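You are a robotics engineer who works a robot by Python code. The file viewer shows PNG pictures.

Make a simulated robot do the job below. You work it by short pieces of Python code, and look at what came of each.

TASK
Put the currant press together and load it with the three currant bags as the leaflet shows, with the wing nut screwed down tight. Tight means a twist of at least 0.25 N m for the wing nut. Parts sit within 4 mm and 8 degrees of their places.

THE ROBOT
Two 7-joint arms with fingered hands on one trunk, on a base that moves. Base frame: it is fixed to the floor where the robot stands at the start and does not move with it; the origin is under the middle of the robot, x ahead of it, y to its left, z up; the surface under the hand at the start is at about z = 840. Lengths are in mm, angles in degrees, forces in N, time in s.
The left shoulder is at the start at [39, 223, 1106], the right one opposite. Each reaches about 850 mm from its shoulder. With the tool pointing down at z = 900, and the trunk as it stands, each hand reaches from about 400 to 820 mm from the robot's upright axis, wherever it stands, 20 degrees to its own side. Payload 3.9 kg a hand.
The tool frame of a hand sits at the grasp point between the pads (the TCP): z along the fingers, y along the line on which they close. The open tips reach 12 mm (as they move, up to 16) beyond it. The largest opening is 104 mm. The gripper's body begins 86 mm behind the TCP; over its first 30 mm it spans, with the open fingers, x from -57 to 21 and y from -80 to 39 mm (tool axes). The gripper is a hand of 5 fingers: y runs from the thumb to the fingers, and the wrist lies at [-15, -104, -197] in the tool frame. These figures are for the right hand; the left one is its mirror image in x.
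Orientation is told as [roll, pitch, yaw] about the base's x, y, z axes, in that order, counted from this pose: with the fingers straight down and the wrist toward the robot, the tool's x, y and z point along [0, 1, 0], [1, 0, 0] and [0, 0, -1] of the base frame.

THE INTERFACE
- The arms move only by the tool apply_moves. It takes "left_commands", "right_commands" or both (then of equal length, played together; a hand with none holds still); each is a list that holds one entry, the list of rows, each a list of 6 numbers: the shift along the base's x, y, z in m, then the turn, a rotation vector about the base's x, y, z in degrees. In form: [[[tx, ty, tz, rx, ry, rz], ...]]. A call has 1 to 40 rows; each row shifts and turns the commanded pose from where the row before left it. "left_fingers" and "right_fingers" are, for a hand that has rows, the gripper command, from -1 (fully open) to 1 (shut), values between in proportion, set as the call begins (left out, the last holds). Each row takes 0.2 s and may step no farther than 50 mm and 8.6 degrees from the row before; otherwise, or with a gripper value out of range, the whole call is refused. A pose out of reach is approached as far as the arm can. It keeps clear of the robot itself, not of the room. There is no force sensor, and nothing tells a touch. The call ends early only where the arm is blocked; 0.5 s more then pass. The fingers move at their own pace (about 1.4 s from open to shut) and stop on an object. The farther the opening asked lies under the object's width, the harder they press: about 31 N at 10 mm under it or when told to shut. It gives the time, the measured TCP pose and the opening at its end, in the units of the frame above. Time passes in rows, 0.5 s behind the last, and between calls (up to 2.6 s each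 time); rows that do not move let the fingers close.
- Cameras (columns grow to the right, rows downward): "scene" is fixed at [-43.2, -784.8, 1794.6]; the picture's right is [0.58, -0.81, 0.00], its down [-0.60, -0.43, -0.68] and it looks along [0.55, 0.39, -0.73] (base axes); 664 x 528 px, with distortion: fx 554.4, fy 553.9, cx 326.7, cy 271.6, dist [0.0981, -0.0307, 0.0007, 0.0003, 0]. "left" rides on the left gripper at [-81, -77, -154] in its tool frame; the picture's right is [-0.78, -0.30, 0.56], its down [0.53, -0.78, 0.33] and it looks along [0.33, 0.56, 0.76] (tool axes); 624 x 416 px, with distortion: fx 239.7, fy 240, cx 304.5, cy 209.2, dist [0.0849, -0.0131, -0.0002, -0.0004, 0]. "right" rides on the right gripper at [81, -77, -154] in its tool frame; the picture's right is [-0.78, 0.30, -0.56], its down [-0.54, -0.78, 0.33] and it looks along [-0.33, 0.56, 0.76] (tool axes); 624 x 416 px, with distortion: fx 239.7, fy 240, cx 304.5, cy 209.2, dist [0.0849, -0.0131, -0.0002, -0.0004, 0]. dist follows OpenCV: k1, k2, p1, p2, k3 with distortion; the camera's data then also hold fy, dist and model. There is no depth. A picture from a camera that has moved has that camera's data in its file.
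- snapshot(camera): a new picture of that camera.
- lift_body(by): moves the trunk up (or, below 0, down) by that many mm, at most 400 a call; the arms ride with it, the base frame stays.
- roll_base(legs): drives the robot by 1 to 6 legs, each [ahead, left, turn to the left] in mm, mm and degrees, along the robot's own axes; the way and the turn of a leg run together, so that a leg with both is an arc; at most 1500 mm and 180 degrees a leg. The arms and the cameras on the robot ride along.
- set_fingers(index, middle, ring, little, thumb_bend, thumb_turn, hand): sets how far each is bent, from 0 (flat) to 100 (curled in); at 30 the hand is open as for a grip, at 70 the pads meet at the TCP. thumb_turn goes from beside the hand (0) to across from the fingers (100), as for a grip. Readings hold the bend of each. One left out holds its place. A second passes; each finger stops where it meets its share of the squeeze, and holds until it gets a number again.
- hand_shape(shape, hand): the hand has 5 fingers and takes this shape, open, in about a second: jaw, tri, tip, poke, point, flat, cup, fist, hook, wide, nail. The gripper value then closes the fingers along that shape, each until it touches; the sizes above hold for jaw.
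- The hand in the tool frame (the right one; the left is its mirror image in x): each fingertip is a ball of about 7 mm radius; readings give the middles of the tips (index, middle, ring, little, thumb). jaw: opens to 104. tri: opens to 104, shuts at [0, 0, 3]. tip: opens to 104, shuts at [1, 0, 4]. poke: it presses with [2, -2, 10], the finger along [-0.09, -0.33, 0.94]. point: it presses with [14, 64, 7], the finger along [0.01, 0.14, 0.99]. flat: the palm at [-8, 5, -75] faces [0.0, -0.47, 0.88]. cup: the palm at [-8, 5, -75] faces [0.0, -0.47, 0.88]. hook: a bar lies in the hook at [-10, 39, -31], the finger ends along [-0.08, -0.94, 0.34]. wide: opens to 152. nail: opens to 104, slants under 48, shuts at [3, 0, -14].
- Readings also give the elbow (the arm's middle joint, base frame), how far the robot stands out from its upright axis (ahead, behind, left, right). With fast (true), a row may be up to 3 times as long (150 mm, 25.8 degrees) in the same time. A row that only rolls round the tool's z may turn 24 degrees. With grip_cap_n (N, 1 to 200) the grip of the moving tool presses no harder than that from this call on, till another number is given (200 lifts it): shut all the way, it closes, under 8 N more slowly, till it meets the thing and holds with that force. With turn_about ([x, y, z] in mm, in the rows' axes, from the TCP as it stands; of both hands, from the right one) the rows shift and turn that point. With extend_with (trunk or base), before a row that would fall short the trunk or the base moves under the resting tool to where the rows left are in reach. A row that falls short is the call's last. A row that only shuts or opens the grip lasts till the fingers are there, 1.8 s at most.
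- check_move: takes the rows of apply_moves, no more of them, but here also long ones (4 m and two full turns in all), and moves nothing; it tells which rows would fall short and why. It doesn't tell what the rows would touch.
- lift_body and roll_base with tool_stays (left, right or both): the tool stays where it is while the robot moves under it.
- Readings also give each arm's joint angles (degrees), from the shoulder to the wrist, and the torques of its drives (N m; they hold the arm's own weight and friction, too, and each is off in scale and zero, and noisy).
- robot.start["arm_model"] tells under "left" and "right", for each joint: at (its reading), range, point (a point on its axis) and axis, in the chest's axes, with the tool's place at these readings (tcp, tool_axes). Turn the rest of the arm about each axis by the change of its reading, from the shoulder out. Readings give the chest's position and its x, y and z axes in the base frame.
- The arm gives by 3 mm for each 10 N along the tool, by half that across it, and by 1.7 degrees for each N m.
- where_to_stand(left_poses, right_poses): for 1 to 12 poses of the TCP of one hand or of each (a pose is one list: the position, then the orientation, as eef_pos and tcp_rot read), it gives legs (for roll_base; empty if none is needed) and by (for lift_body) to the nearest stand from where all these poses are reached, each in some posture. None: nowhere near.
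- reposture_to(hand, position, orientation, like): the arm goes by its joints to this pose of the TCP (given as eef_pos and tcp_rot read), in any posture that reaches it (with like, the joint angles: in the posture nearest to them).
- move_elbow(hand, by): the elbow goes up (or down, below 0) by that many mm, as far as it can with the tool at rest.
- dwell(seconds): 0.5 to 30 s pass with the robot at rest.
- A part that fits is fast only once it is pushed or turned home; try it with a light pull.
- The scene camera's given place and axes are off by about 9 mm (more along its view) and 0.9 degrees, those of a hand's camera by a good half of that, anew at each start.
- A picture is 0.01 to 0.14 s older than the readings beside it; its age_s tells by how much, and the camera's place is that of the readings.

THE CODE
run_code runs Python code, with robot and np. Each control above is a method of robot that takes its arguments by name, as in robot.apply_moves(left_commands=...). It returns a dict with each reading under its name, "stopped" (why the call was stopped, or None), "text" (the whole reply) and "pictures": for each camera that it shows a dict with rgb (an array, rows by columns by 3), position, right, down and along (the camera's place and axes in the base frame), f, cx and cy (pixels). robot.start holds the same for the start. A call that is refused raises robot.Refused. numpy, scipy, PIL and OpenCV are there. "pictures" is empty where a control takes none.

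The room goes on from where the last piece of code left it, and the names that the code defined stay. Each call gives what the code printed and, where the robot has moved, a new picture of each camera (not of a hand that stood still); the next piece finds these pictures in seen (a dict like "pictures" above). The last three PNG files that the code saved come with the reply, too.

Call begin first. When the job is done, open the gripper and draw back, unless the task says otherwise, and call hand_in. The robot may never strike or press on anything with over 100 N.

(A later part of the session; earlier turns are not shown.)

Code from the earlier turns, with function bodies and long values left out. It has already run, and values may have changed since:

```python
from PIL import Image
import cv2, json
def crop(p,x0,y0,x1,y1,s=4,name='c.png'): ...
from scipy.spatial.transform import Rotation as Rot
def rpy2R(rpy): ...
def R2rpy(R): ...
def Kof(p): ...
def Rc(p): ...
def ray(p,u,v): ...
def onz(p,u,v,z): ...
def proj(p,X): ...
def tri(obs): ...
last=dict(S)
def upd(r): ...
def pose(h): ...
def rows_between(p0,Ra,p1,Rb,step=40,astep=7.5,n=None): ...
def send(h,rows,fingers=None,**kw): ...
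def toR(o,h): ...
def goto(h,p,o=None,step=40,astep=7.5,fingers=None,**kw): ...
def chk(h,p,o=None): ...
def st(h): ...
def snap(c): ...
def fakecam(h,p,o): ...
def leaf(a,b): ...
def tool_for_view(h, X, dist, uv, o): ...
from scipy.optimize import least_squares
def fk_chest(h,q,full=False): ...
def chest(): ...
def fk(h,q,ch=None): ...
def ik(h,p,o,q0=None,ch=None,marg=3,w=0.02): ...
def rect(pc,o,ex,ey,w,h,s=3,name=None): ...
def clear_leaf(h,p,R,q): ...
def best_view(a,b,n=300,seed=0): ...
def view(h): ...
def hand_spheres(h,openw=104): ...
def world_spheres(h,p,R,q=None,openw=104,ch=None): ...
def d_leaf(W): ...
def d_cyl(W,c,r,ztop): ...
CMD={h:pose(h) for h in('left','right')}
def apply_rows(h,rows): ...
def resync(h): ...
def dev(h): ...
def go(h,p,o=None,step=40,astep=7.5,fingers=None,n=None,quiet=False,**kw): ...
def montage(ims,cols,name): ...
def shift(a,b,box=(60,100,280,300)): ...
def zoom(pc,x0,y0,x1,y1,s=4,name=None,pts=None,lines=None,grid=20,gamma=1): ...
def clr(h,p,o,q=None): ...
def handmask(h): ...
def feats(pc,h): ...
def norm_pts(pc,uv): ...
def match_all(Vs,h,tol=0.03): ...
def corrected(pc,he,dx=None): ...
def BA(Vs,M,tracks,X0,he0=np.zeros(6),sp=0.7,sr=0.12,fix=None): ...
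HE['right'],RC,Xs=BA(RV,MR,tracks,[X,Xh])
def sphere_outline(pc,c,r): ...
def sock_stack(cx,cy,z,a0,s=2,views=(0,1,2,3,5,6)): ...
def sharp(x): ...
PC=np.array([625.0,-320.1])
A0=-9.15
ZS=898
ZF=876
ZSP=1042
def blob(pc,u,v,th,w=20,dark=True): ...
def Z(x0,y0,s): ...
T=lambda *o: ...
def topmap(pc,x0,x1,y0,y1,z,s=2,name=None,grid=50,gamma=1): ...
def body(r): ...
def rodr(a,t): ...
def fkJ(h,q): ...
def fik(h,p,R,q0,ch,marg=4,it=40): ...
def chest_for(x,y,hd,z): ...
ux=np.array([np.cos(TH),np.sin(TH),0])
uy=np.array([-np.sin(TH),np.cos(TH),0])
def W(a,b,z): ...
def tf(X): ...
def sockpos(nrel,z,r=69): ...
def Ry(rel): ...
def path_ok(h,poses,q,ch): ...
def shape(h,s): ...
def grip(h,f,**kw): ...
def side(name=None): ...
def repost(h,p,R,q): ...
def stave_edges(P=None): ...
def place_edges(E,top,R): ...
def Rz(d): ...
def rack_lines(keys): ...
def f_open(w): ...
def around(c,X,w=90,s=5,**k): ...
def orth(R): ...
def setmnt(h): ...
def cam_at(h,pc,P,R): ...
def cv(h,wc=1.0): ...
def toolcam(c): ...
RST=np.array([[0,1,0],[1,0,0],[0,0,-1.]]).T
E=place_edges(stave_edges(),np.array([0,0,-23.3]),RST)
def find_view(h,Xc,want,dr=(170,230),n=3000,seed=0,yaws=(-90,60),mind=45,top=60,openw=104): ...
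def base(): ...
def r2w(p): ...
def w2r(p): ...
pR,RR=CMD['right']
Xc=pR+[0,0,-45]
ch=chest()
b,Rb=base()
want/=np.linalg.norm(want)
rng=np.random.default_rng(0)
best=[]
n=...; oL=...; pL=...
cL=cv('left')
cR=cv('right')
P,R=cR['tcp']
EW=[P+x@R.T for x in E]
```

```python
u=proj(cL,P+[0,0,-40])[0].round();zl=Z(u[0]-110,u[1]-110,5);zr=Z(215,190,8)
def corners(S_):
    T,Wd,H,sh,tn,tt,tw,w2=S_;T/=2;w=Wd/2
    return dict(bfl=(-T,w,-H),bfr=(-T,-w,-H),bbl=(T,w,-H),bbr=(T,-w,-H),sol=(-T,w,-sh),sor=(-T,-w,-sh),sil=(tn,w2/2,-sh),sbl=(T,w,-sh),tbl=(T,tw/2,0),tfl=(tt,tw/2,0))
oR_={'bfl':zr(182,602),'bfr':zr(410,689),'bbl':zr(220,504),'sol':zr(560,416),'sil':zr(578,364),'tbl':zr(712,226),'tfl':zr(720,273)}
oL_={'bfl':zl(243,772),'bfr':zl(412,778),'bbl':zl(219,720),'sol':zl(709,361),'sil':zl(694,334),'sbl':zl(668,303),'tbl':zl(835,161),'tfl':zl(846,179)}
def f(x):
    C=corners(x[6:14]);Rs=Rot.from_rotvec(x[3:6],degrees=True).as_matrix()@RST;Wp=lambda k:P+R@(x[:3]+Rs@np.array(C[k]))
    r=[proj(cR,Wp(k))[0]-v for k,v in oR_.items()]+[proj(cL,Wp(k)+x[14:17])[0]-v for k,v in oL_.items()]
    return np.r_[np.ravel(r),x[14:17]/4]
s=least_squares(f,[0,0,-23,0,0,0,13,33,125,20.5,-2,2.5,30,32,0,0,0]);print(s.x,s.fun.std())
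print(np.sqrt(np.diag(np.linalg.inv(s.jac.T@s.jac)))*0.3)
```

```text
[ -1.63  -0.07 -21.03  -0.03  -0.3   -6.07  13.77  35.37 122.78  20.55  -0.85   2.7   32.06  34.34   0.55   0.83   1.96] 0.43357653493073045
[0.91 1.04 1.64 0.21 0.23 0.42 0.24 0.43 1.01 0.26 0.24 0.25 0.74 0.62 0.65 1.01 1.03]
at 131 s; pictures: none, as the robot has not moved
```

```python
from scipy.ndimage import map_coordinates, gaussian_filter
SP=dict(T=14,Wd=34,H=123.5,sh=20.5,shi=20.5,tn=-1.2,ch=9,tt=2.7,tw=31)
def fimg(c):
    if 'fi' not in c: c['fi']=gaussian_filter(np.sqrt(c['rgb'].astype(np.float32)/255),(0.6,0.6,0))
    return c['fi']
def samp(c,uv):
    im=fimg(c);return np.stack([map_coordinates(im[...,k],[uv[...,1],uv[...,0]],order=1,mode='nearest') for k in range(3)],-1)
def search(c,X,D,rng_,kind='edge',mask=None,minq=0.012):
    u=proj(c,X);t=proj(c,X+D*0.5)-u;t/=np.linalg.norm(t,axis=1,keepdims=True)+1e-9;n=np.c_[-t[:,1],t[:,0]]
    s=np.arange(-rng_-1.5,rng_+1.51,0.25);G=u[:,None]+s[None,:,None]*n[:,None]
    I=(samp(c,G)+samp(c,G+t[:,None])+samp(c,G-t[:,None]))/3
    if kind=='edge': q=np.linalg.norm(I[:,8:-4]-I[:,4:-8],axis=2)
    else: g=I[...,1];q=g[:,6:-6]-0.5*(g[:,:-12]+g[:,12:])
    ss=s[6:-6];qw=q*np.exp(-0.5*(ss/(rng_*0.9))**2);j=np.clip(qw.argmax(1),1,len(ss)-2);i=np.arange(len(j))
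    for _ in range(2): j=np.clip(j+np.where(q[i,j+1]>q[i,j],1,np.where(q[i,j-1]>q[i,j],-1,0)),1,len(ss)-2)
    a,b,d=q[i,j-1],q[i,j],q[i,j+1];den=a-2*b+d;off=np.where(den<-1e-9,0.5*(a-d)/np.minimum(den,-1e-9),0)
    m=u+(ss[j]+0.25*np.clip(off,-1,1))[:,None]*n;H_,W_=c['rgb'].shape[:2]
    ok=(b>minq)&(b>=a)&(b>=d)&(u[:,0]>3)&(u[:,0]<W_-4)&(u[:,1]>3)&(u[:,1]<H_-4)&((X-c['position'])@c['along']>20)
    if mask is not None: ok&=mask[np.clip(u[:,1].round().astype(int),0,H_-1),np.clip(u[:,0].round().astype(int),0,W_-1)]>0
    return m,n,ok
def seg(a,b,d=2.5,trim=1.5):
    a,b=np.array(a,float),np.array(b,float);L=np.linalg.norm(b-a);k=max(2,int(L/d));t=np.linspace(trim/L,1-trim/L,k)[:,None]
    return a+(b-a)*t,np.tile((b-a)/L,(k,1))
def box_edges(lo,hi,eye,d=2.5):
    out=[];B=np.array([lo,hi],float)
    for ax in range(3):
        j,k=[i for i in range(3) if i!=ax]
        for sj in(0,1):
            for sk in(0,1):
                vj=(eye[j]-B[sj,j])*(2*sj-1);vk=(eye[k]-B[sk,k])*(2*sk-1)
                if max(vj,vk)>15:
                    a=np.zeros(3);a[j]=B[sj,j];a[k]=B[sk,k];b=a.copy();a[ax]=lo[ax];b[ax]=hi[ax];out.append(seg(a,b,d if hi[ax]-lo[ax]<60 else 1.6*d))
    return np.concatenate([o[0] for o in out]),np.concatenate([o[1] for o in out])
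def stave_samples(eye,zmax=1):
    T,w=SP['T']/2,SP['Wd']/2;X,D=box_edges((-T,-w,-SP['H']),(T,w,-SP['sh']),eye,2)
    keep=~((X[:,2]>-SP['sh']-.01)&~((X[:,0]<-T+.01)&(eye[0]<-20)));X,D=X[keep],D[keep]
    tw=SP['tw']/2;ex=[seg((T,-tw,0),(T,tw,0),2)]
    if eye[0]<0: ex.append(seg((SP['tt'],-tw,0),(SP['tt'],tw,0),2))
    X=np.concatenate([X]+[e_[0] for e_ in ex]);D=np.concatenate([D]+[e_[1] for e_ in ex]);k=X[:,2]<zmax
    return X[k],D[k]
def hand_mask(c):
    im=c['rgb'].astype(int);r,g,b=im[...,0],im[...,1],im[...,2]
    m=handmask(c.get('h','right')).copy() if 'h' in c else np.full(r.shape,255,np.uint8)
    if c.get('h')=='right':
        m[:]=255;cv2.fillPoly(m,[np.array([(330,180),(380,135),(450,160),(570,215),(624,210),(624,416),(480,416),(465,365),(400,290),(335,298),(300,280),(283,266),(283,246),(300,243),(320,247),(330,228),(322,215),(300,212),(305,190)])],0)
    lime=((g>r+8)&(r>b+35)).astype(np.uint8);m[cv2.dilate(lime,np.ones((5,5),np.uint8))>0]=0
    return m
def fit_rigid(cams,sampler,t0,R0_,sig,nuis=None,ranges=(5,3,2,1.5),masks=None,kind='edge',spx=0.5,draw=None,x0=None):
    # pose of an object in the world; sig: prior sd of [t, rot] in world axes; nuis: sd of each camera's shift
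    nuis=nuis or [0]*len(cams);x=np.zeros(6+3*len(cams))
    if x0 is not None: x[:6]=x0
    sg=np.r_[sig,np.repeat(np.maximum(nuis,1e-3),3)]
    TR_=lambda x:(t0+x[:3],Rot.from_rotvec(x[3:6],degrees=True).as_matrix()@R0_)
    for rg in ranges:
        t,R=TR_(x);M=[]
        for i,c in enumerate(cams):
            X,D=sampler(R.T@(c['position']-t),i);m,n,ok=search(c,t+x[6+3*i:9+3*i]+X@R.T,D@R.T,rg,kind,masks[i] if masks else None);M.append((X[ok],m[ok],n[ok]))
        def f(x,raw=False):
            t,R=TR_(x);d=np.concatenate([((proj(c,t+x[6+3*i:9+3*i]+X@R.T)-m)*n).sum(1) for i,(c,(X,m,n)) in enumerate(zip(cams,M)) if len(X)])
            if raw: return d
            k=max(0.35,rg/4);return np.r_[x/sg,np.sign(d)*np.sqrt(np.log1p((d/k)**2))*k/spx]
        s=least_squares(f,x,max_nfev=15);x=s.x
    d=f(x,True);t,R=TR_(x);return dict(t=t,R=R,x=x,n=len(d),inl=float((np.abs(d)<0.6).mean()),med=float(np.median(np.abs(d))),M=M,sd=np.sqrt(np.diag(np.linalg.inv(s.jac.T@s.jac)))[:6])
def sock_samples(eye,i):
    out=[]
    for k in range(10):
        R=Rz(36*k)
        for a,b in(((78.5,-16,0),(78.5,16,0)),((59.5,-13,0),(59.5,13,0)),((64,19.05,0),(77,19.05,0)),((64,-19.05,0),(77,-19.05,0))):
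            X,D=seg(a,b,4,1);out.append((X@R.T,D@R.T))
    return np.concatenate([o[0] for o in out]),np.concatenate([o[1] for o in out])
PLACED={}
def hullmask(m,c,X,pad=3):
    X=np.array(X);X=X[(X-c['position'])@c['along']>30]
    if len(X)<3: return
    hh=cv2.convexHull(proj(c,X).clip(-3000,3000).astype(np.int32));cv2.fillConvexPoly(m,hh,0);cv2.polylines(m,[hh],True,0,2*pad)
def stave_pts(t,R): return t+np.array([[a*7,b*17,z] for a in(-1,1) for b in(-1,1) for z in(0,-60,-123.5)])@R.T
def seat(nrel): return sockpos(nrel,ZF+SP['H']),Rz(A0+nrel+180)
def spindle_pts(): return [[PC[0]+a,PC[1]+b,z] for a in(-7,7) for b in(-7,7) for z in(ZF,960,ZSP)]
def fit_ring(c,held=None):
    m=hand_mask(c);hullmask(m,c,spindle_pts())
    for n_ in PLACED: hullmask(m,c,stave_pts(*seat(n_)))
    if held: hullmask(m,c,stave_pts(*held))
    return fit_rigid([c],sock_samples,np.array([*PC,ZS]),Rz(A0),[1.5,1.5,1,.2,.2,.3],ranges=(3,2,1.5),masks=[m],kind='ridge')
def fit_held(c,inh,cl=None,sig=(2,2,1.0,3,3,6)):
    P,R=c['tcp'];t0=P+R@inh[0];R0_=R@inh[1];g=np.array([0,0,-24.]);tg=t0+R0_@g
    def sm(eye,i):
        X,D=stave_samples(eye+g,1 if i==0 else -45);return X-g,D
    cams=[c]+([cl] if cl else []);r=fit_rigid(cams,sm,tg,R0_,sig,nuis=[0,2][:len(cams)],masks=[hand_mask(x) for x in cams])
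    r['top']=r['t']-r['R']@g;r['inh']=(R.T@(r['top']-P),R.T@r['R']);return r
def rv(R): return Rot.from_matrix(R).as_rotvec(degrees=True)
inh=(np.array([0,0,-22.5]),RST)
for cl_ in(None,cL):
    r=fit_held(cR,inh,cl_);print(r['inh'][0],rv(r['inh'][1]@RST.T),'bottom',r['inh'][0]+r['inh'][1]@[0,0,-SP['H']],r['n'],r['inl'],r['med'],r['sd'],r['x'][9:])
for c_ in(cR,cL):
    g=fit_ring(c_,(r['top'],r['R']));print(g['x'][:6],g['n'],g['inl'],g['med'],g['sd'])
zoom(cR,215,190,355,300,8,'c.png',gamma=.8,lines=place_edges(stave_edges(),r['top'],r['R']));
```

```text
[  0.24  -1.07 -23.02] [-0.15 -0.5  -6.58] bottom [ -0.83  -0.69 100.47] 126 0.9206349206349206 0.11851305372769616 [0.34 0.43 0.73 0.19 0.13 0.32] []
[ -0.01  -0.93 -22.79] [-0.12 -0.4  -6.2 ] bottom [ -0.86  -0.63 100.7 ] 220 0.9272727272727272 0.12949442049738966 [0.31 0.41 0.68 0.19 0.12 0.24] [ 0.76  0.34 -0.01]
[ 0.28 -0.56  0.22  0.03 -0.06 -0.  ] 108 0.9814814814814815 0.09113291564142942 [0.18 0.27 0.57 0.18 0.18 0.14]
[-0.23  1.08  0.97 -0.12  0.01  0.04] 169 0.9940828402366864 0.12896903989121622 [0.28 0.45 0.48 0.13 0.13 0.13]
at 131 s; pictures: c.png
```

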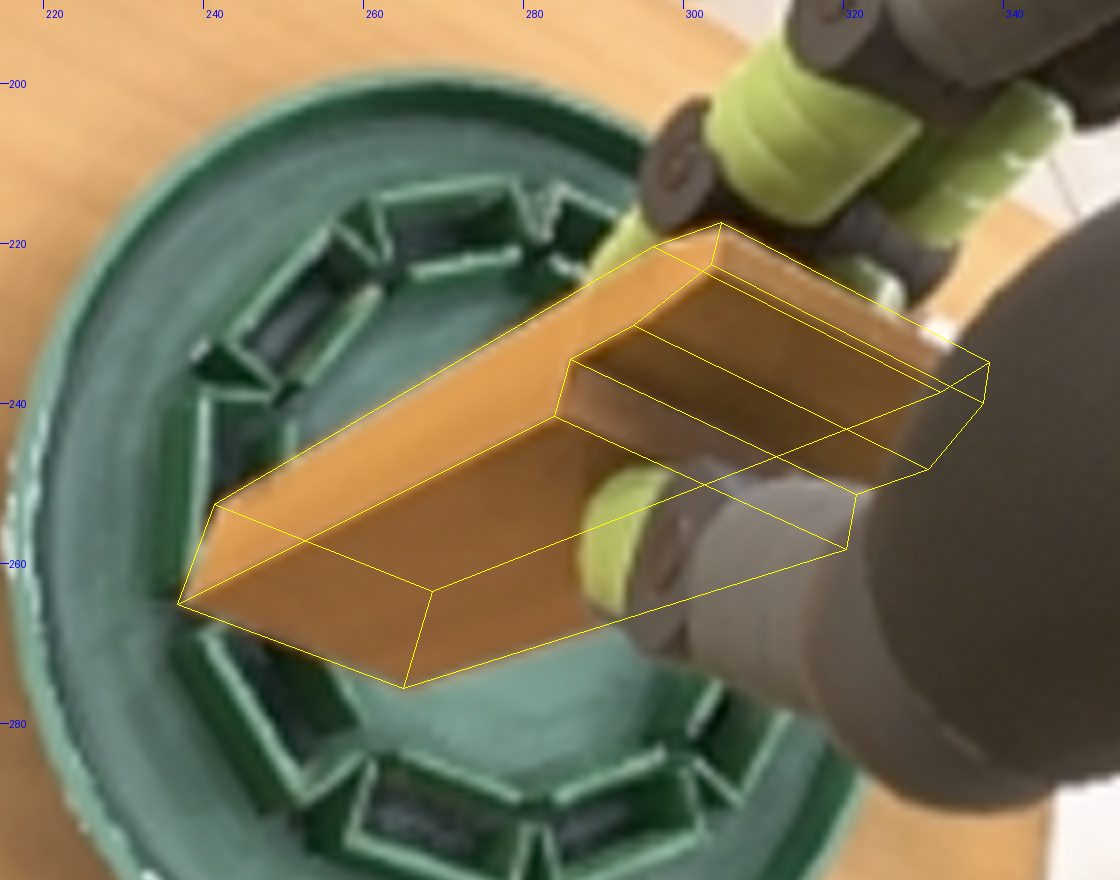

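```python
inh=r['inh']
def tool_for(nrel,zb,inh):
    Rs=Rz(A0+nrel+180);R=Rs@inh[1].T;top=sockpos(nrel,zb+SP['H']);return top-R@inh[0],R
def reach(h,*poses):
    p0,Ra=CMD[h];rows=[]
    for p,R in poses: rows+=rows_between(p0,Ra,p,R,45,8.3);p0,Ra=np.array(p,float),R
    if len(rows)>40:
        p0,Ra=CMD[h];rows=[]
        for p,R in poses: rows+=rows_between(p0,Ra,p,R,150,25);p0,Ra=np.array(p,float),R
    t=robot.check_move(**{h+'_commands':[[list(map(float,x)) for x in rows]]})['text'].split('\n')[0]
    if 'every row' not in t: print(t)
    return 'every row' in t
def sock_lines(nrel,g=None):
    t,R=(np.array([*PC,ZS]),Rz(A0)) if g is None else (g['t'],g['R'])
    return [(t+np.array([(78.5,-19,0),(78.5,19,0),(59.5,19,0),(59.5,-19,0),(78.5,-19,0)])@(R@Rz(nrel)).T,'cyan')]
def measure(nrel,useL=False,name=None):
    global inh
    c=cv('right');cl=cv('left') if useL else None;r=fit_held(c,inh,cl);g=fit_ring(c,(r['top'],r['R']))
    Rg=g['R']@Rz(nrel+180);sc_=g['t']+g['R']@Rz(nrel)@[69,0,0];bot=r['top']+r['R']@[0,0,-SP['H']]
    e_=Rg.T@(bot-sc_);er=rv(Rg.T@r['R']);inh=r['inh']
    print('err(n,t,z)',e_,'rot',er,'| inh',inh[0],rv(inh[1]@RST.T),'q',r['n'],round(r['inl'],2),g['n'],round(g['inl'],2),'ring',g['x'][:3],'op',last['right_opening'])
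    if name: around(c,bot+[0,0,30],w=75,s=6,name=name,gamma=.75,lines=place_edges(stave_edges(),r['top'],r['R'])+sock_lines(nrel,g))
    return dict(e=e_,er=er,Rg=Rg,bot=bot,c=c,r=r,g=g,cl=cl)
def correct(m,zb):
    P,R=m['c']['tcp'];dR=m['Rg']@m['r']['R'].T;tgt=m['bot']+m['Rg']@(np.array([0,0,zb-ZS])-m['e'])
    Pn=tgt+dR@(P-m['bot']);return CMD['right'][0]+(Pn-P),dR@CMD['right'][1]
n_=108;p1,R1=tool_for(n_,1000,inh);p2,_=tool_for(n_,906,inh)
if reach('right',(p1,R1),(p2,R1)):
    go('right',p1,R1);go('right',p2,R1,step=20);m=measure(n_,True,'a.png')
    around(m['cl'],m['bot']+[0,0,30],w=75,s=6,name='b.png',gamma=.75,lines=place_edges(stave_edges(),m['r']['top'],m['r']['R'])+sock_lines(n_));
```

```text
right [ 613.1 -253.6 1101.6] [  0.3  -0.1 -87.3] dev [-1.49 -0.81  0.9 ] [-0.24  0.08  0.05] op 6.1 q [ 108   35 -101   68   72 -116  121]
right [ 614.2 -253.5 1007.3] [  0.3   0.  -87.3] dev [-0.39 -0.71  0.6 ] [-0.14  0.09  0.05] op 6.1 q [ 104   35 -113   71   77 -103  130]
err(n,t,z) [ 0.44 -0.02 10.67] rot [-0.43  0.24 -2.97] | inh [  1.07  -1.47 -23.8 ] [ 0.17 -0.85 -3.37] q 219 0.94 117 0.92 ring [-0.23  0.55 -1.22] op 6.1
at 135 s; pictures: scene, right, a.png, b.png
```

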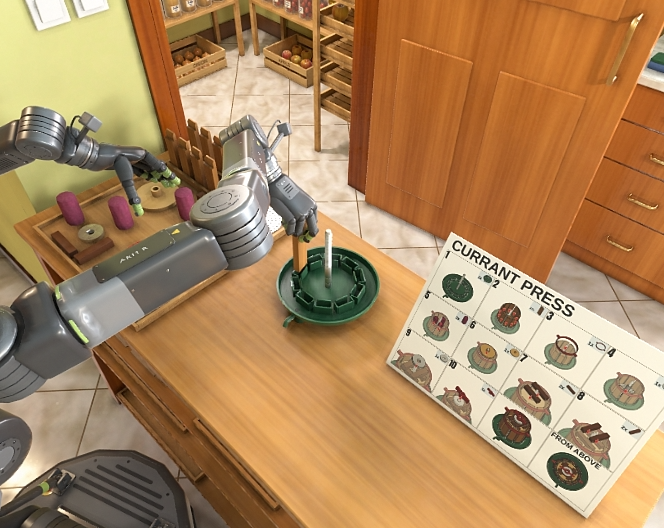

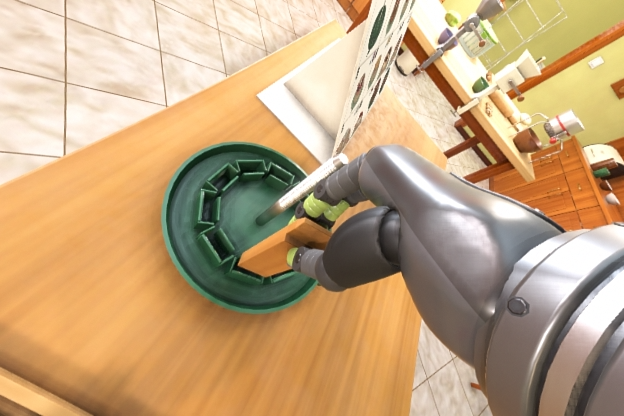

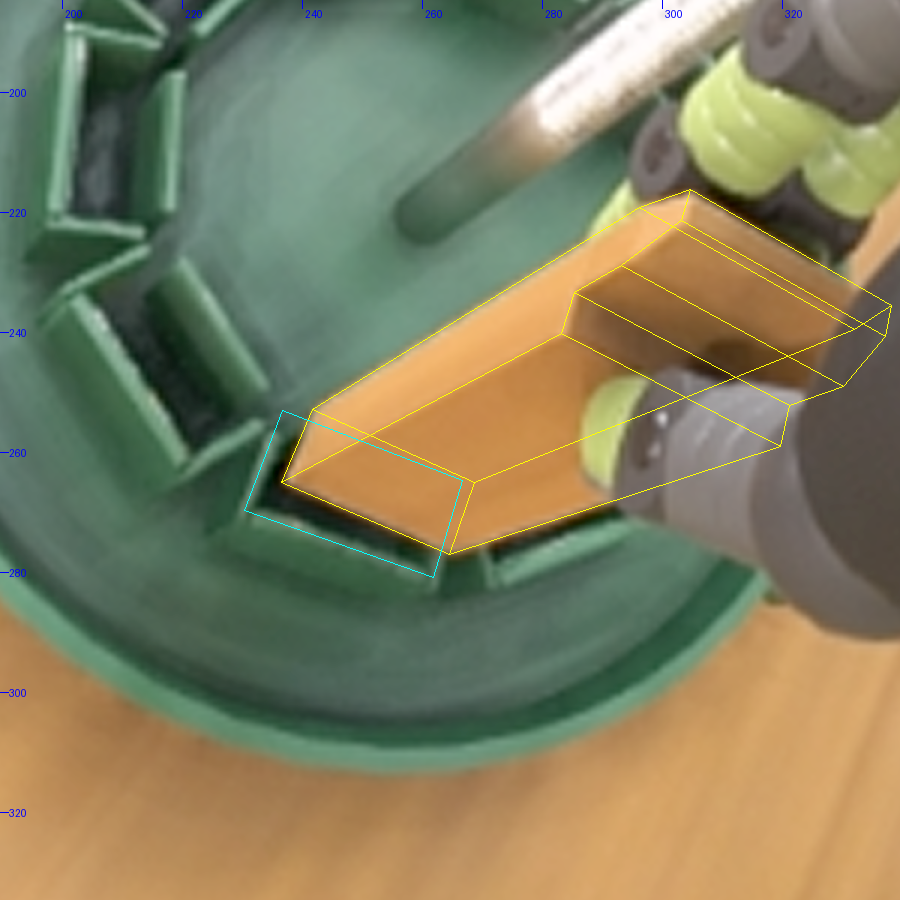

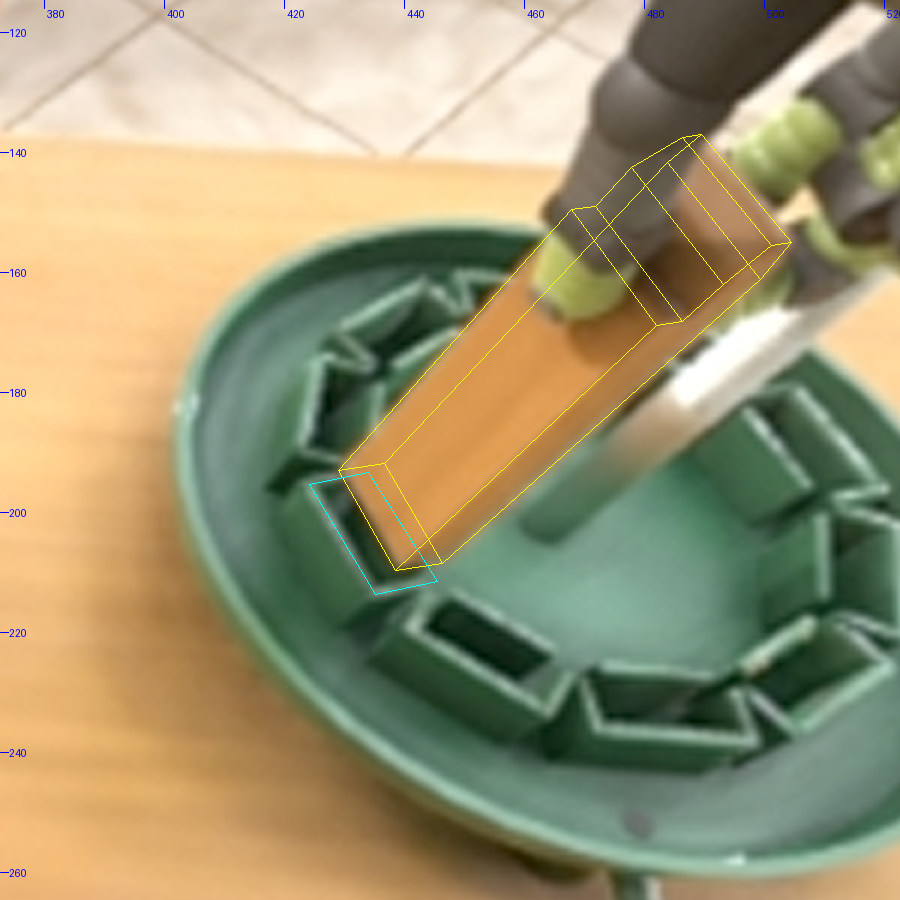

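```python
go('right',*correct(m,902));m=measure(n_,True)
if np.abs(m['e'][:2]).max()<0.8 and abs(m['er'][2])<2:
    p,R=correct(m,902);go('right',p,R);go('right',p-[0,0,12],step=4);m=measure(n_,True,'a.png')
    around(m['cl'],m['bot']+[0,0,30],w=75,s=6,name='b.png',gamma=.75,lines=place_edges(stave_edges(),m['r']['top'],m['r']['R'])+sock_lines(n_));print(last['right_joint torques'])
```

```text
right [ 613.7 -251.3 1002.3] [  1.1   0.  -84.1] dev [-0.12  0.78  2.26] [ 0.08 -0.25  0.28] op 6.1 q [ 105   36 -113   74   75 -102  129]
err(n,t,z) [-0.8   0.58  4.47] rot [ 0.16  0.02 -0.12] | inh [  1.19  -1.75 -24.27] [ 0.   -0.94 -3.03] q 217 0.94 104 0.99 ring [-0.25  0.25 -0.9 ] op 6.1
right [ 613.3 -252.4  999.2] [  0.6  -0.2 -84.2] dev [-0.36  0.48 -0.38] [-0.12  0.07  0.06] op 6.1 q [ 105   36 -113   73   75 -102  128]
right [ 612.8 -253.3  987.1] [  0.6  -0.3 -84.2] dev [-0.86 -0.42 -0.48] [-0.22  0.06  0.06] op 6.1 q [ 103   36 -113   74   75 -101  129]
err(n,t,z) [ 0.31 -0.67 -7.77] rot [-0.06 -0.57  0.01] | inh [  0.85  -2.38 -25.37] [-0.37 -0.67 -3.16] q 208 0.87 101 0.98 ring [ 0.1   0.1  -1.17] op 6.1
[12.02, -0.48, 7.45, -1.48, -0.55, -0.58, 0.08]
at 137 s; pictures: scene, right, a.png, b.png
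```

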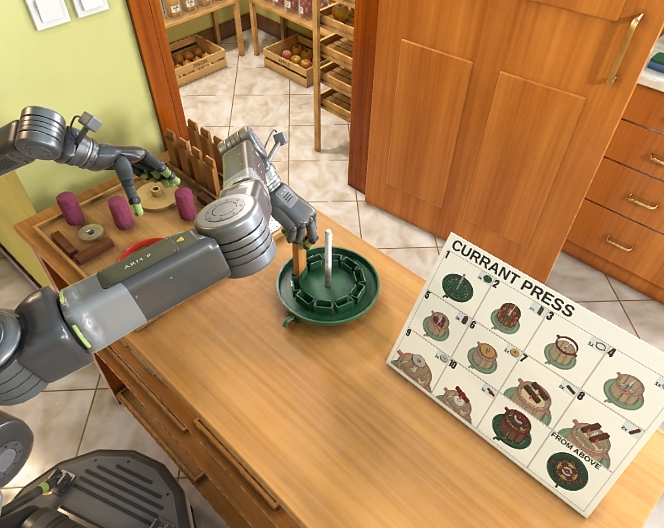

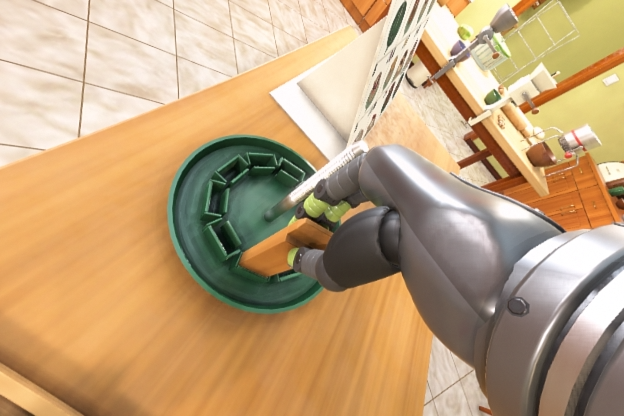

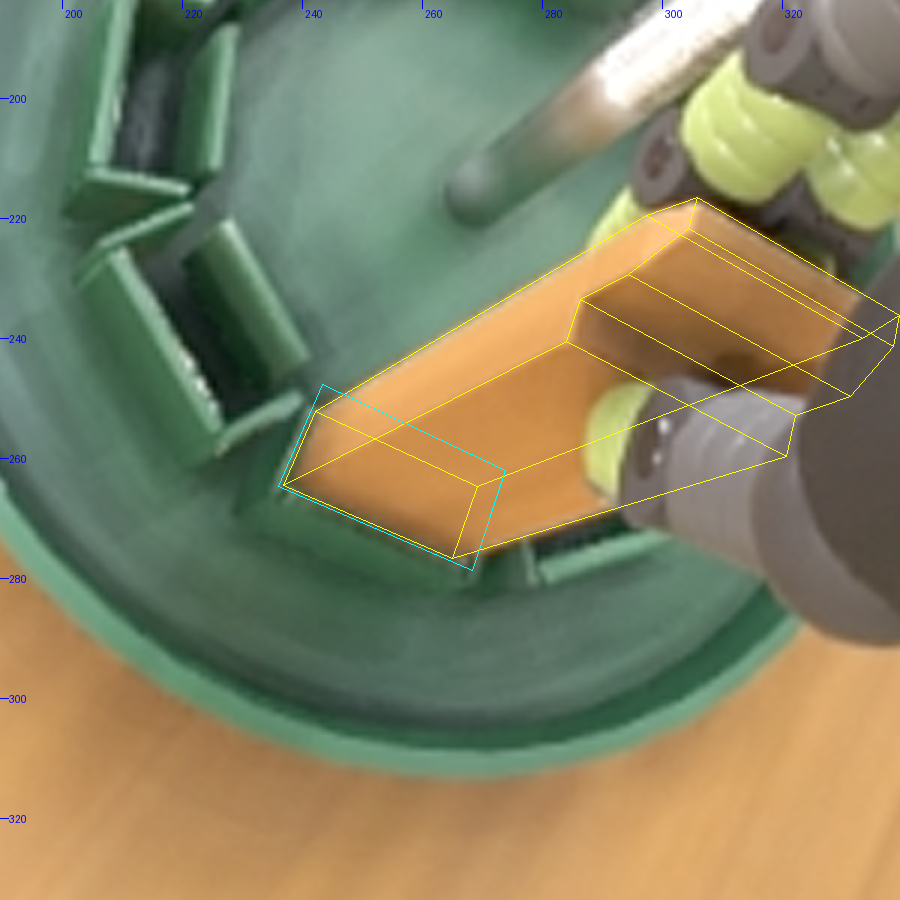

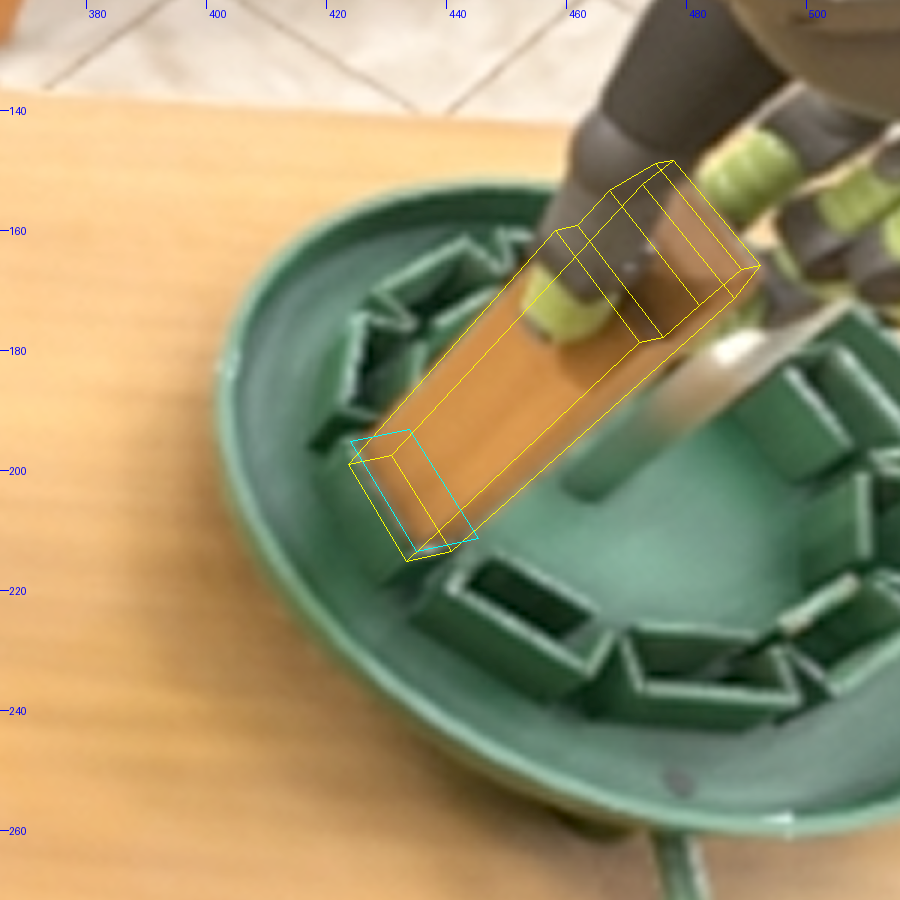

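```python
p,R=CMD['right'];go('right',p-[0,0,12],step=4);m=measure(n_,True);print(last['right_joint torques'])
grip('right',f_open(30),grip_cap_n=200)
def fit_seated(nrel,cams,sig=(1,1,4,2,2,3),t0=None,R0_=None,nuis=None):
    t,R=seat(nrel);g=np.array([0,0,-SP['H']+10]);tg=t+R@g
    def sm(eye,i):
        X,D=stave_samples(eye+g);k=X[:,2]>-SP['H']+40;return X[k]-g,D[k]
    ms=[]
    for c in cams:
        m=hand_mask(c);hullmask(m,c,spindle_pts())
        for o in PLACED:
            if o!=nrel and np.linalg.norm(seat(o)[0]-c['position'])<np.linalg.norm(t-c['position']): hullmask(m,c,stave_pts(*seat(o)),1)
        ms.append(m)
    r=fit_rigid(cams,sm,tg,R,sig,nuis=nuis or [0.5]*len(cams),masks=ms);r['top']=r['t']-r['R']@g
    print('seated',nrel,'top dev',R.T@(r['top']-t),'rot',rv(R.T@r['R']),r['n'],round(r['inl'],2),'sd z',round(r['sd'][2],1));return r
p,R=CMD['right'];go('right',p+[0,0,100],step=25);c=cv('right');cl=cv('left')
r=fit_seated(n_,[c,cl])
montage([around(x,r['top']+[0,0,-50],w=70,s=6,gamma=.75,lines=place_edges(stave_edges(),r['top'],r['R'])) for x in(c,cl)],2,'a.png')
```

```text
right [ 614.3 -253.4  976.8] [  0.6  -0.3 -84.2] dev [ 0.64 -0.52  1.22] [-0.22  0.06  0.06] op 6.1 q [ 102   36 -113   73   74 -100  130]
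err(n,t,z) [  0.54  -0.82 -16.27] rot [-0.92 -0.78  0.03] | inh [  1.8   -3.2  -27.03] [-0.54 -1.57 -3.19] q 196 0.83 100 0.97 ring [-0.43  0.51 -1.4 ] op 6.1
[11.09, -1.53, 6.79, -1.75, -0.53, -0.33, -0.01]
right opening 31.6 bend [59.0, 59.0, 96.0, 97.0, 58.0, 100.0] tips [[8.0, 22.5, 4.2], [-9.1, 21.6, 3.6], [-25.0, -7.1, -56.5], [-36.1, -8.2, -63.0], [0.1, -24.4, 2.8]]
right [ 613.1 -253.7 1077.5] [  0.6  -0.2 -84.2] dev [-0.56 -0.82  1.92] [-0.12  0.07  0.06] op 31.5 q [ 110   36 -110   72   76 -109  123]
seated 108 top dev [-1.24 -0.03  3.53] rot [ 0.09 -0.02  0.2 ] 191 0.96 sd z 0.7
at 141 s; pictures: scene, right, a.png
```

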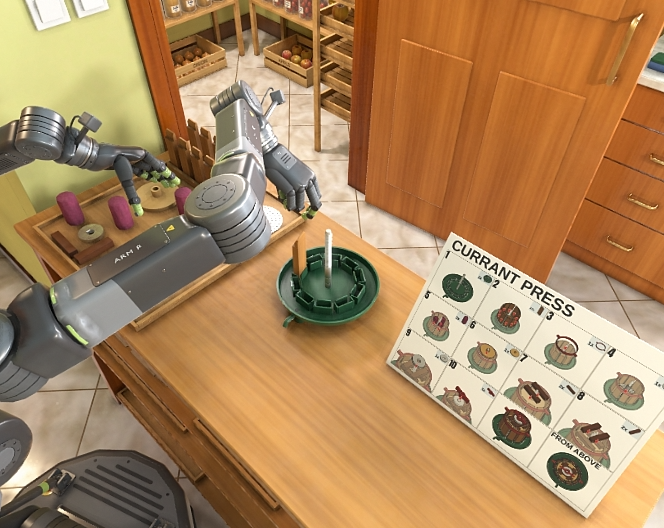

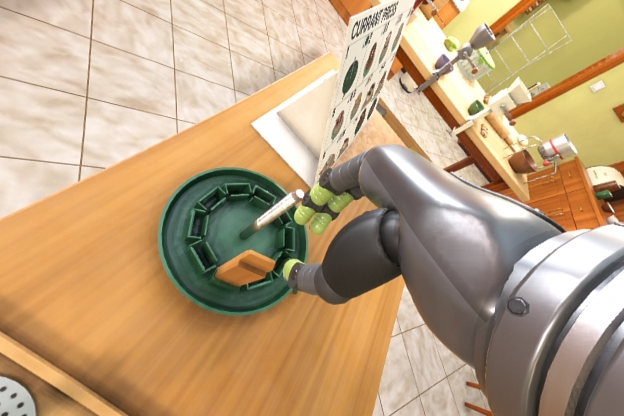

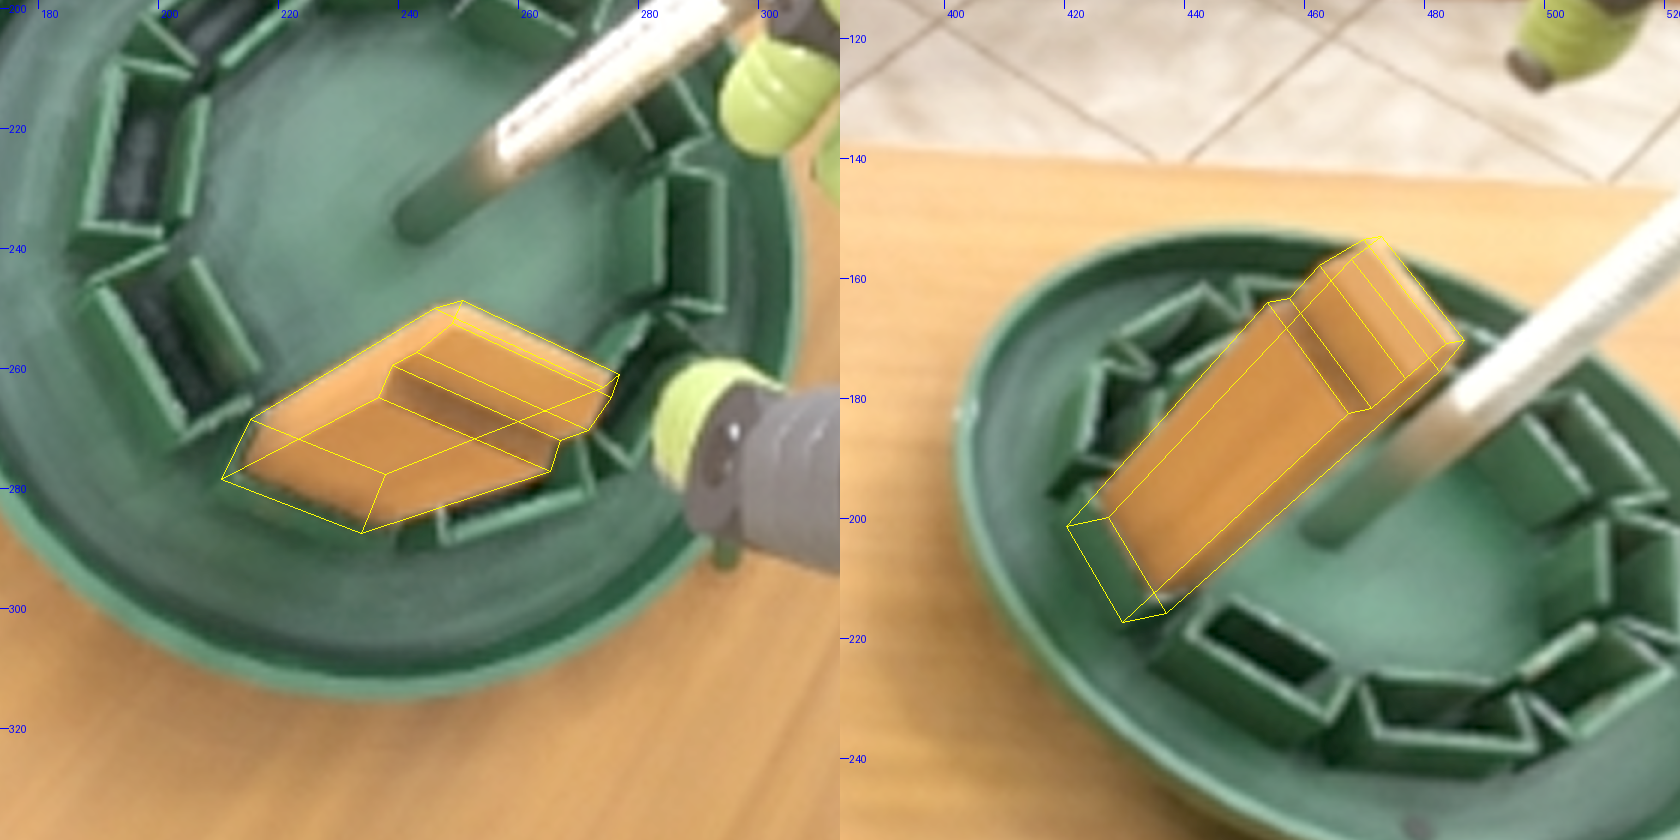

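```python
print(proj(cl,Xs[1]));around(cl,Xs[1],w=12,s=20,name='a.png',gamma=.6,grid=5,pts=[Xs[1],Xs[1]+[0,0,4]])
top108=r['top'];pg=sockpos(108,1080)
if reach('right',(pg,Ry(0)),(pg,Ry(108)),(sockpos(108,979),Ry(108))):
    go('right',pg,Ry(0));go('right',pg,Ry(108));c=cv('right');r=fit_seated(108,[c,cv('left')]);print(last['right_elbow'])
    around(c,r['top']+[0,0,-50],w=70,s=6,gamma=.75,name='b.png',lines=place_edges(stave_edges(),r['top'],r['R']));print(fit_ring(c,(r['top'],r['R']))['x'][:6])
```

```text
[[478.68 251.62]]
right [ 614.3 -250.5 1079.2] [ 0.2 -0.2 -9.2] dev [-0.08  1.42 -0.8 ] [ 0.17 -0.23 -0.05] op 31.5 q [ 112   59 -106   95   70  -70   60]
right [ 613.9 -250.1 1079.6] [ 0.4 -0.3 99.2] dev [-0.48  1.82 -0.4 ] [0.23 0.44 0.35] op 31.1 q [ 98  42 -87  39 125 -98 -86]
seated 108 top dev [-0.12  0.14  2.67] rot [-0.05 -0.05  0.67] 148 0.95 sd z 0.6
[344.0, -371.0, 1237.4]
[ 1.37  0.8  -0.01 -0.02  0.08  0.05]
at 147 s; pictures: scene, right, a.png, b.png
```

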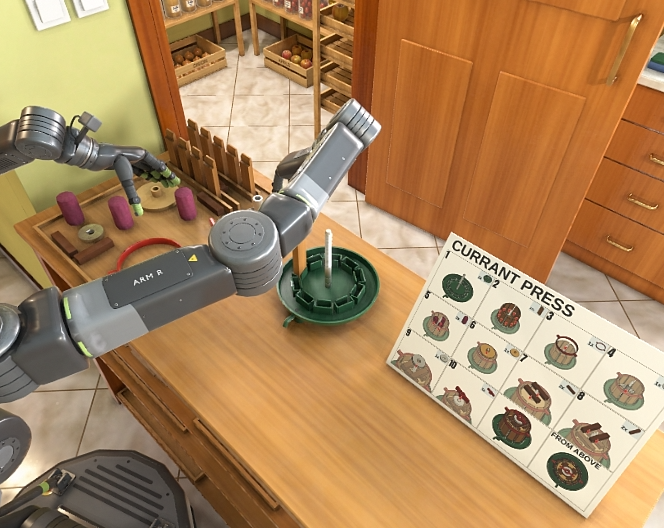

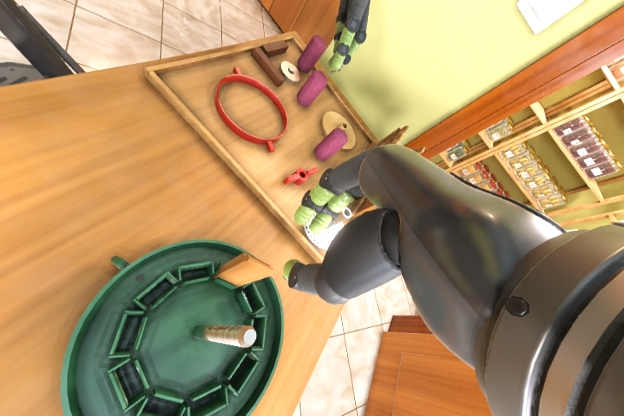

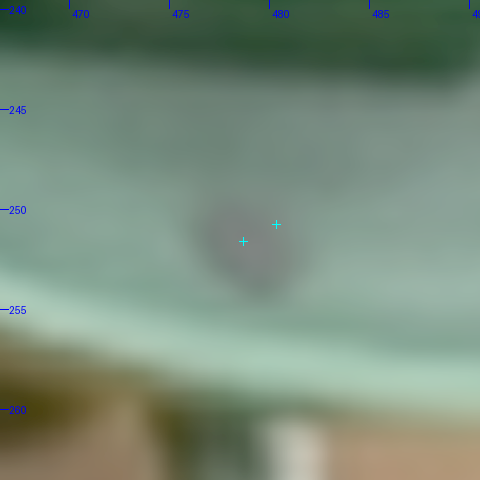

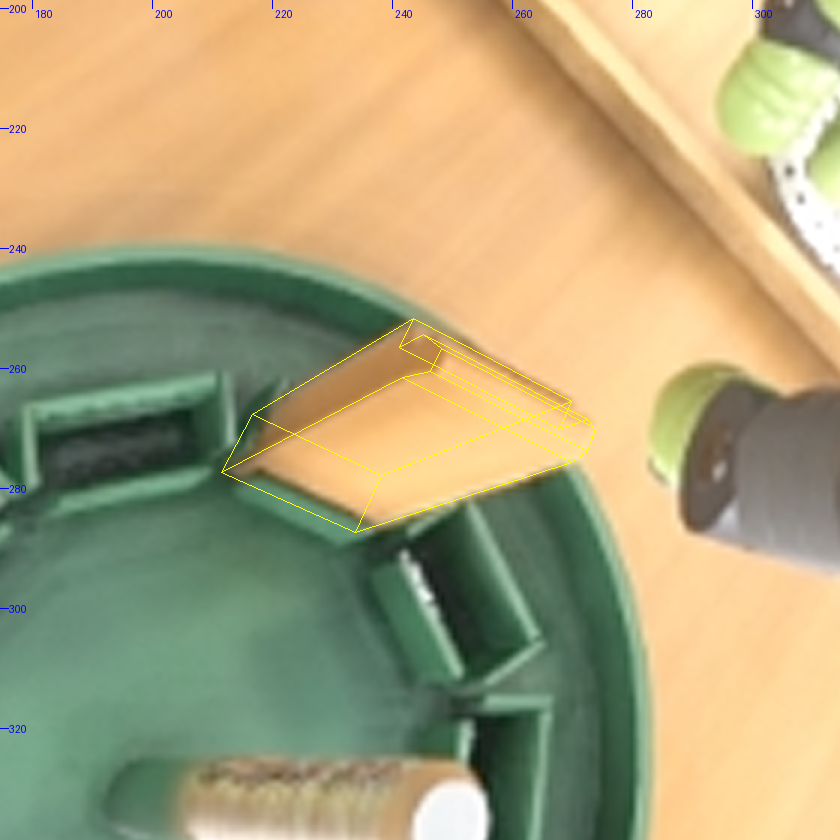

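```python
ZF=878.3
go('right',sockpos(108,1000),step=20);s1=snap('scene');l1=cv('left')
go('right',sockpos(108,979),step=8);s2=snap('scene');l2=cv('left')
montage([zoom(s1,270,150,390,300,4),zoom(s2,270,150,390,300,4),zoom(l2,440,60,624,210,4)[:,256:]],3,'a.png');Image.fromarray(l2['rgb']).save('b.png')
```

```text
right [ 614.2 -251.2 1000.2] [ 0.2  0.  99. ] dev [-0.18  0.72  0.2 ] [-0.03  0.2   0.15] op 31.1 q [ 89  44 -85  43 124 -91 -89]
right [ 615.  -250.9  979.2] [ 0.2  0.  99. ] dev [0.62 1.02 0.2 ] [-0.03  0.2   0.15] op 31.1 q [ 87  44 -85  43 123 -89 -90]
at 149 s; pictures: scene, right, a.png, b.png
```

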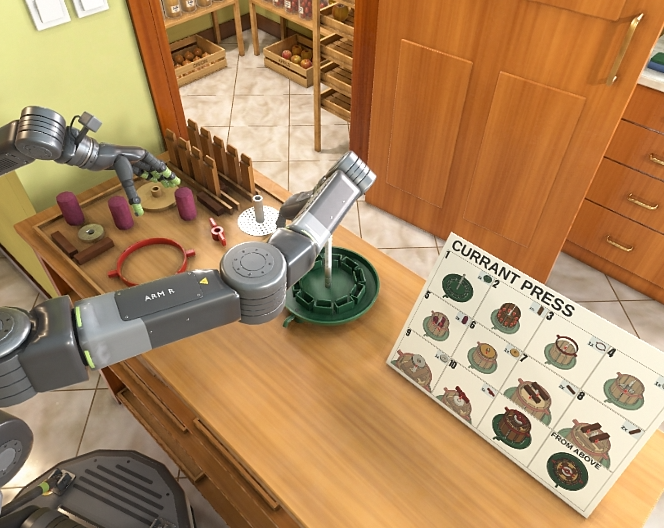

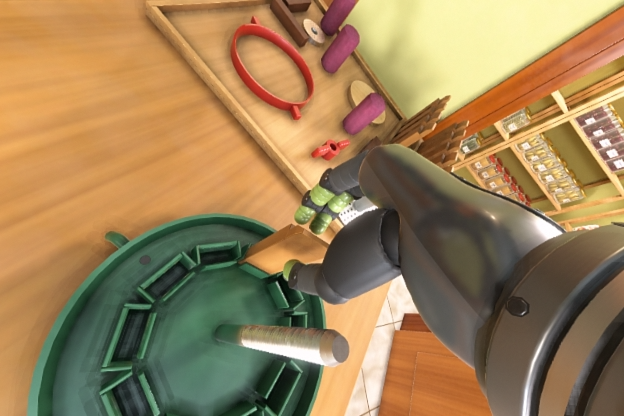

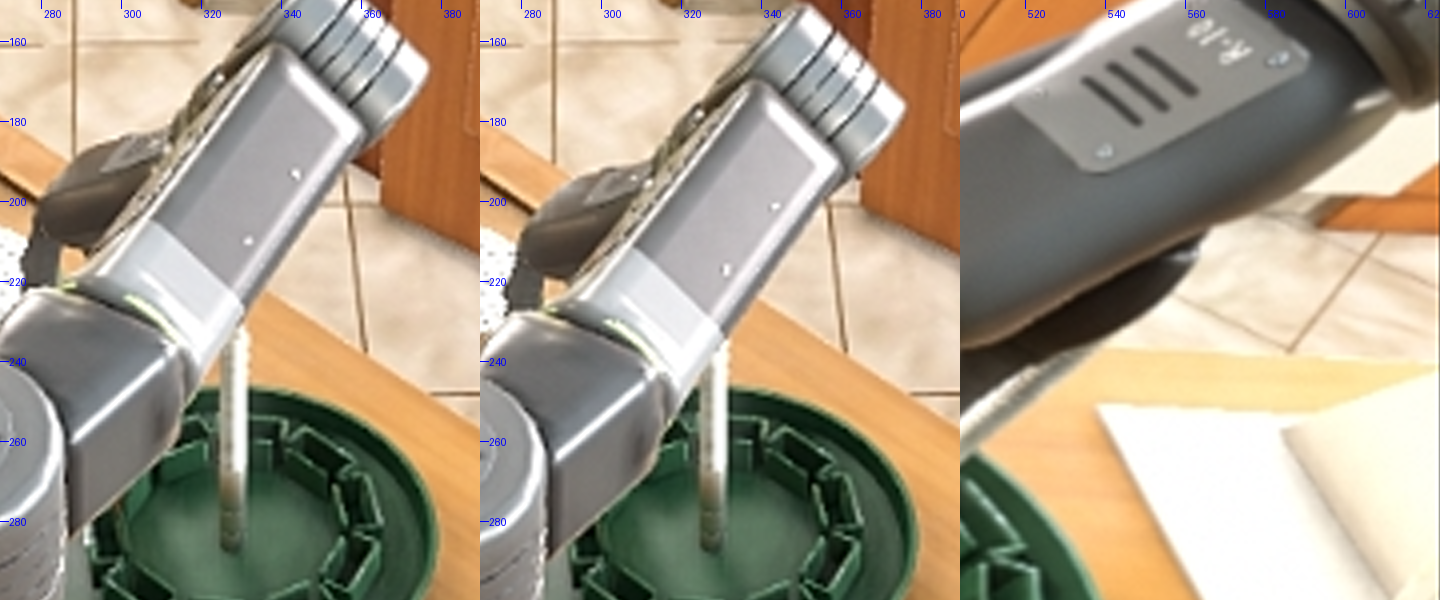

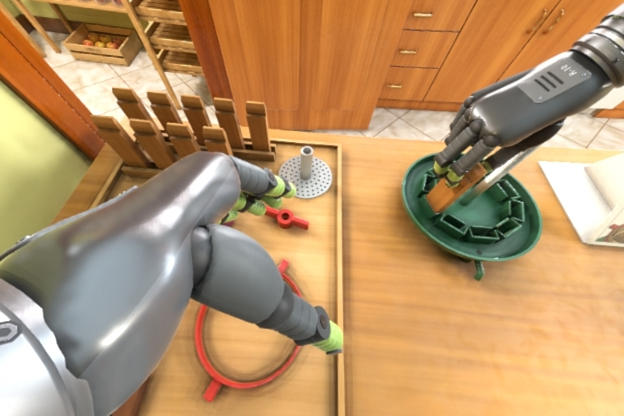

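```python
RSB=RST@Rz(180)  # fingers on the shoulder side
grip('right',f_open(6));upd(robot.dwell(seconds=0.5))
inh=(np.array([0,0,-23.]),RSB)
go('right',sockpos(108,985),step=3);m=measure(108);inh=(np.array([0,0,-23.]),RSB);print(last['right_joint torques'],last['right_fingertips'])
go('right',sockpos(108,1012),step=7);m=measure(108,False,'a.png');print(last['right_fingertips'])
```

```text
right opening 9.6 bend [68.0, 68.0, 99.0, 99.0, 65.0, 100.0] tips [[7.8, 11.4, 4.2], [-6.9, 10.9, 3.2], [-24.4, -6.6, -60.7], [-35.8, -8.5, -65.8], [1.6, -11.4, 1.3]]
right [ 614.1 -251.1  983.6] [ 0.2  0.1 99. ] dev [-0.28  0.82 -1.4 ] [-0.13  0.18  0.15] op 10.6 q [ 89  44 -88  43 125 -89 -90]
err(n,t,z) [ -3.1    1.79 -13.19] rot [-0.27  0.74  0.72] | inh [ -3.32   1.46 -23.74] [  0.36   1.32 179.3 ] q 87 0.95 107 0.88 ring [0.18 0.26 0.08] op 10.6
[11.95, -0.14, 7.35, 0.16, 0.65, -0.03, -0.02] [[7.8, 11.4, 4.2], [-8.4, 10.8, 3.7], [-24.7, -4.0, -66.2], [-36.4, -5.9, -70.3], [0.2, -13.3, 2.5]]
right [ 614.4 -252.  1010.8] [ 0.2  0.1 98.9] dev [ 0.02 -0.08 -1.2 ] [-0.13  0.18  0.05] op 10.5 q [ 91  44 -87  43 124 -91 -88]
err(n,t,z) [ 1.44 -0.37 15.07] rot [-0.47 -0.8  -1.15] | inh [ -2.61   0.33 -24.83] [  -0.69    1.07 -178.87] q 105 0.95 124 0.86 ring [ 0.73 -0.16 -0.1 ] op 10.5
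[[7.8, 11.4, 4.2], [-8.4, 10.8, 3.7], [-24.7, -4.0, -66.2], [-36.4, -5.9, -70.3], [0.2, -13.3, 2.5]]
at 153 s; pictures: scene, right, a.png
```

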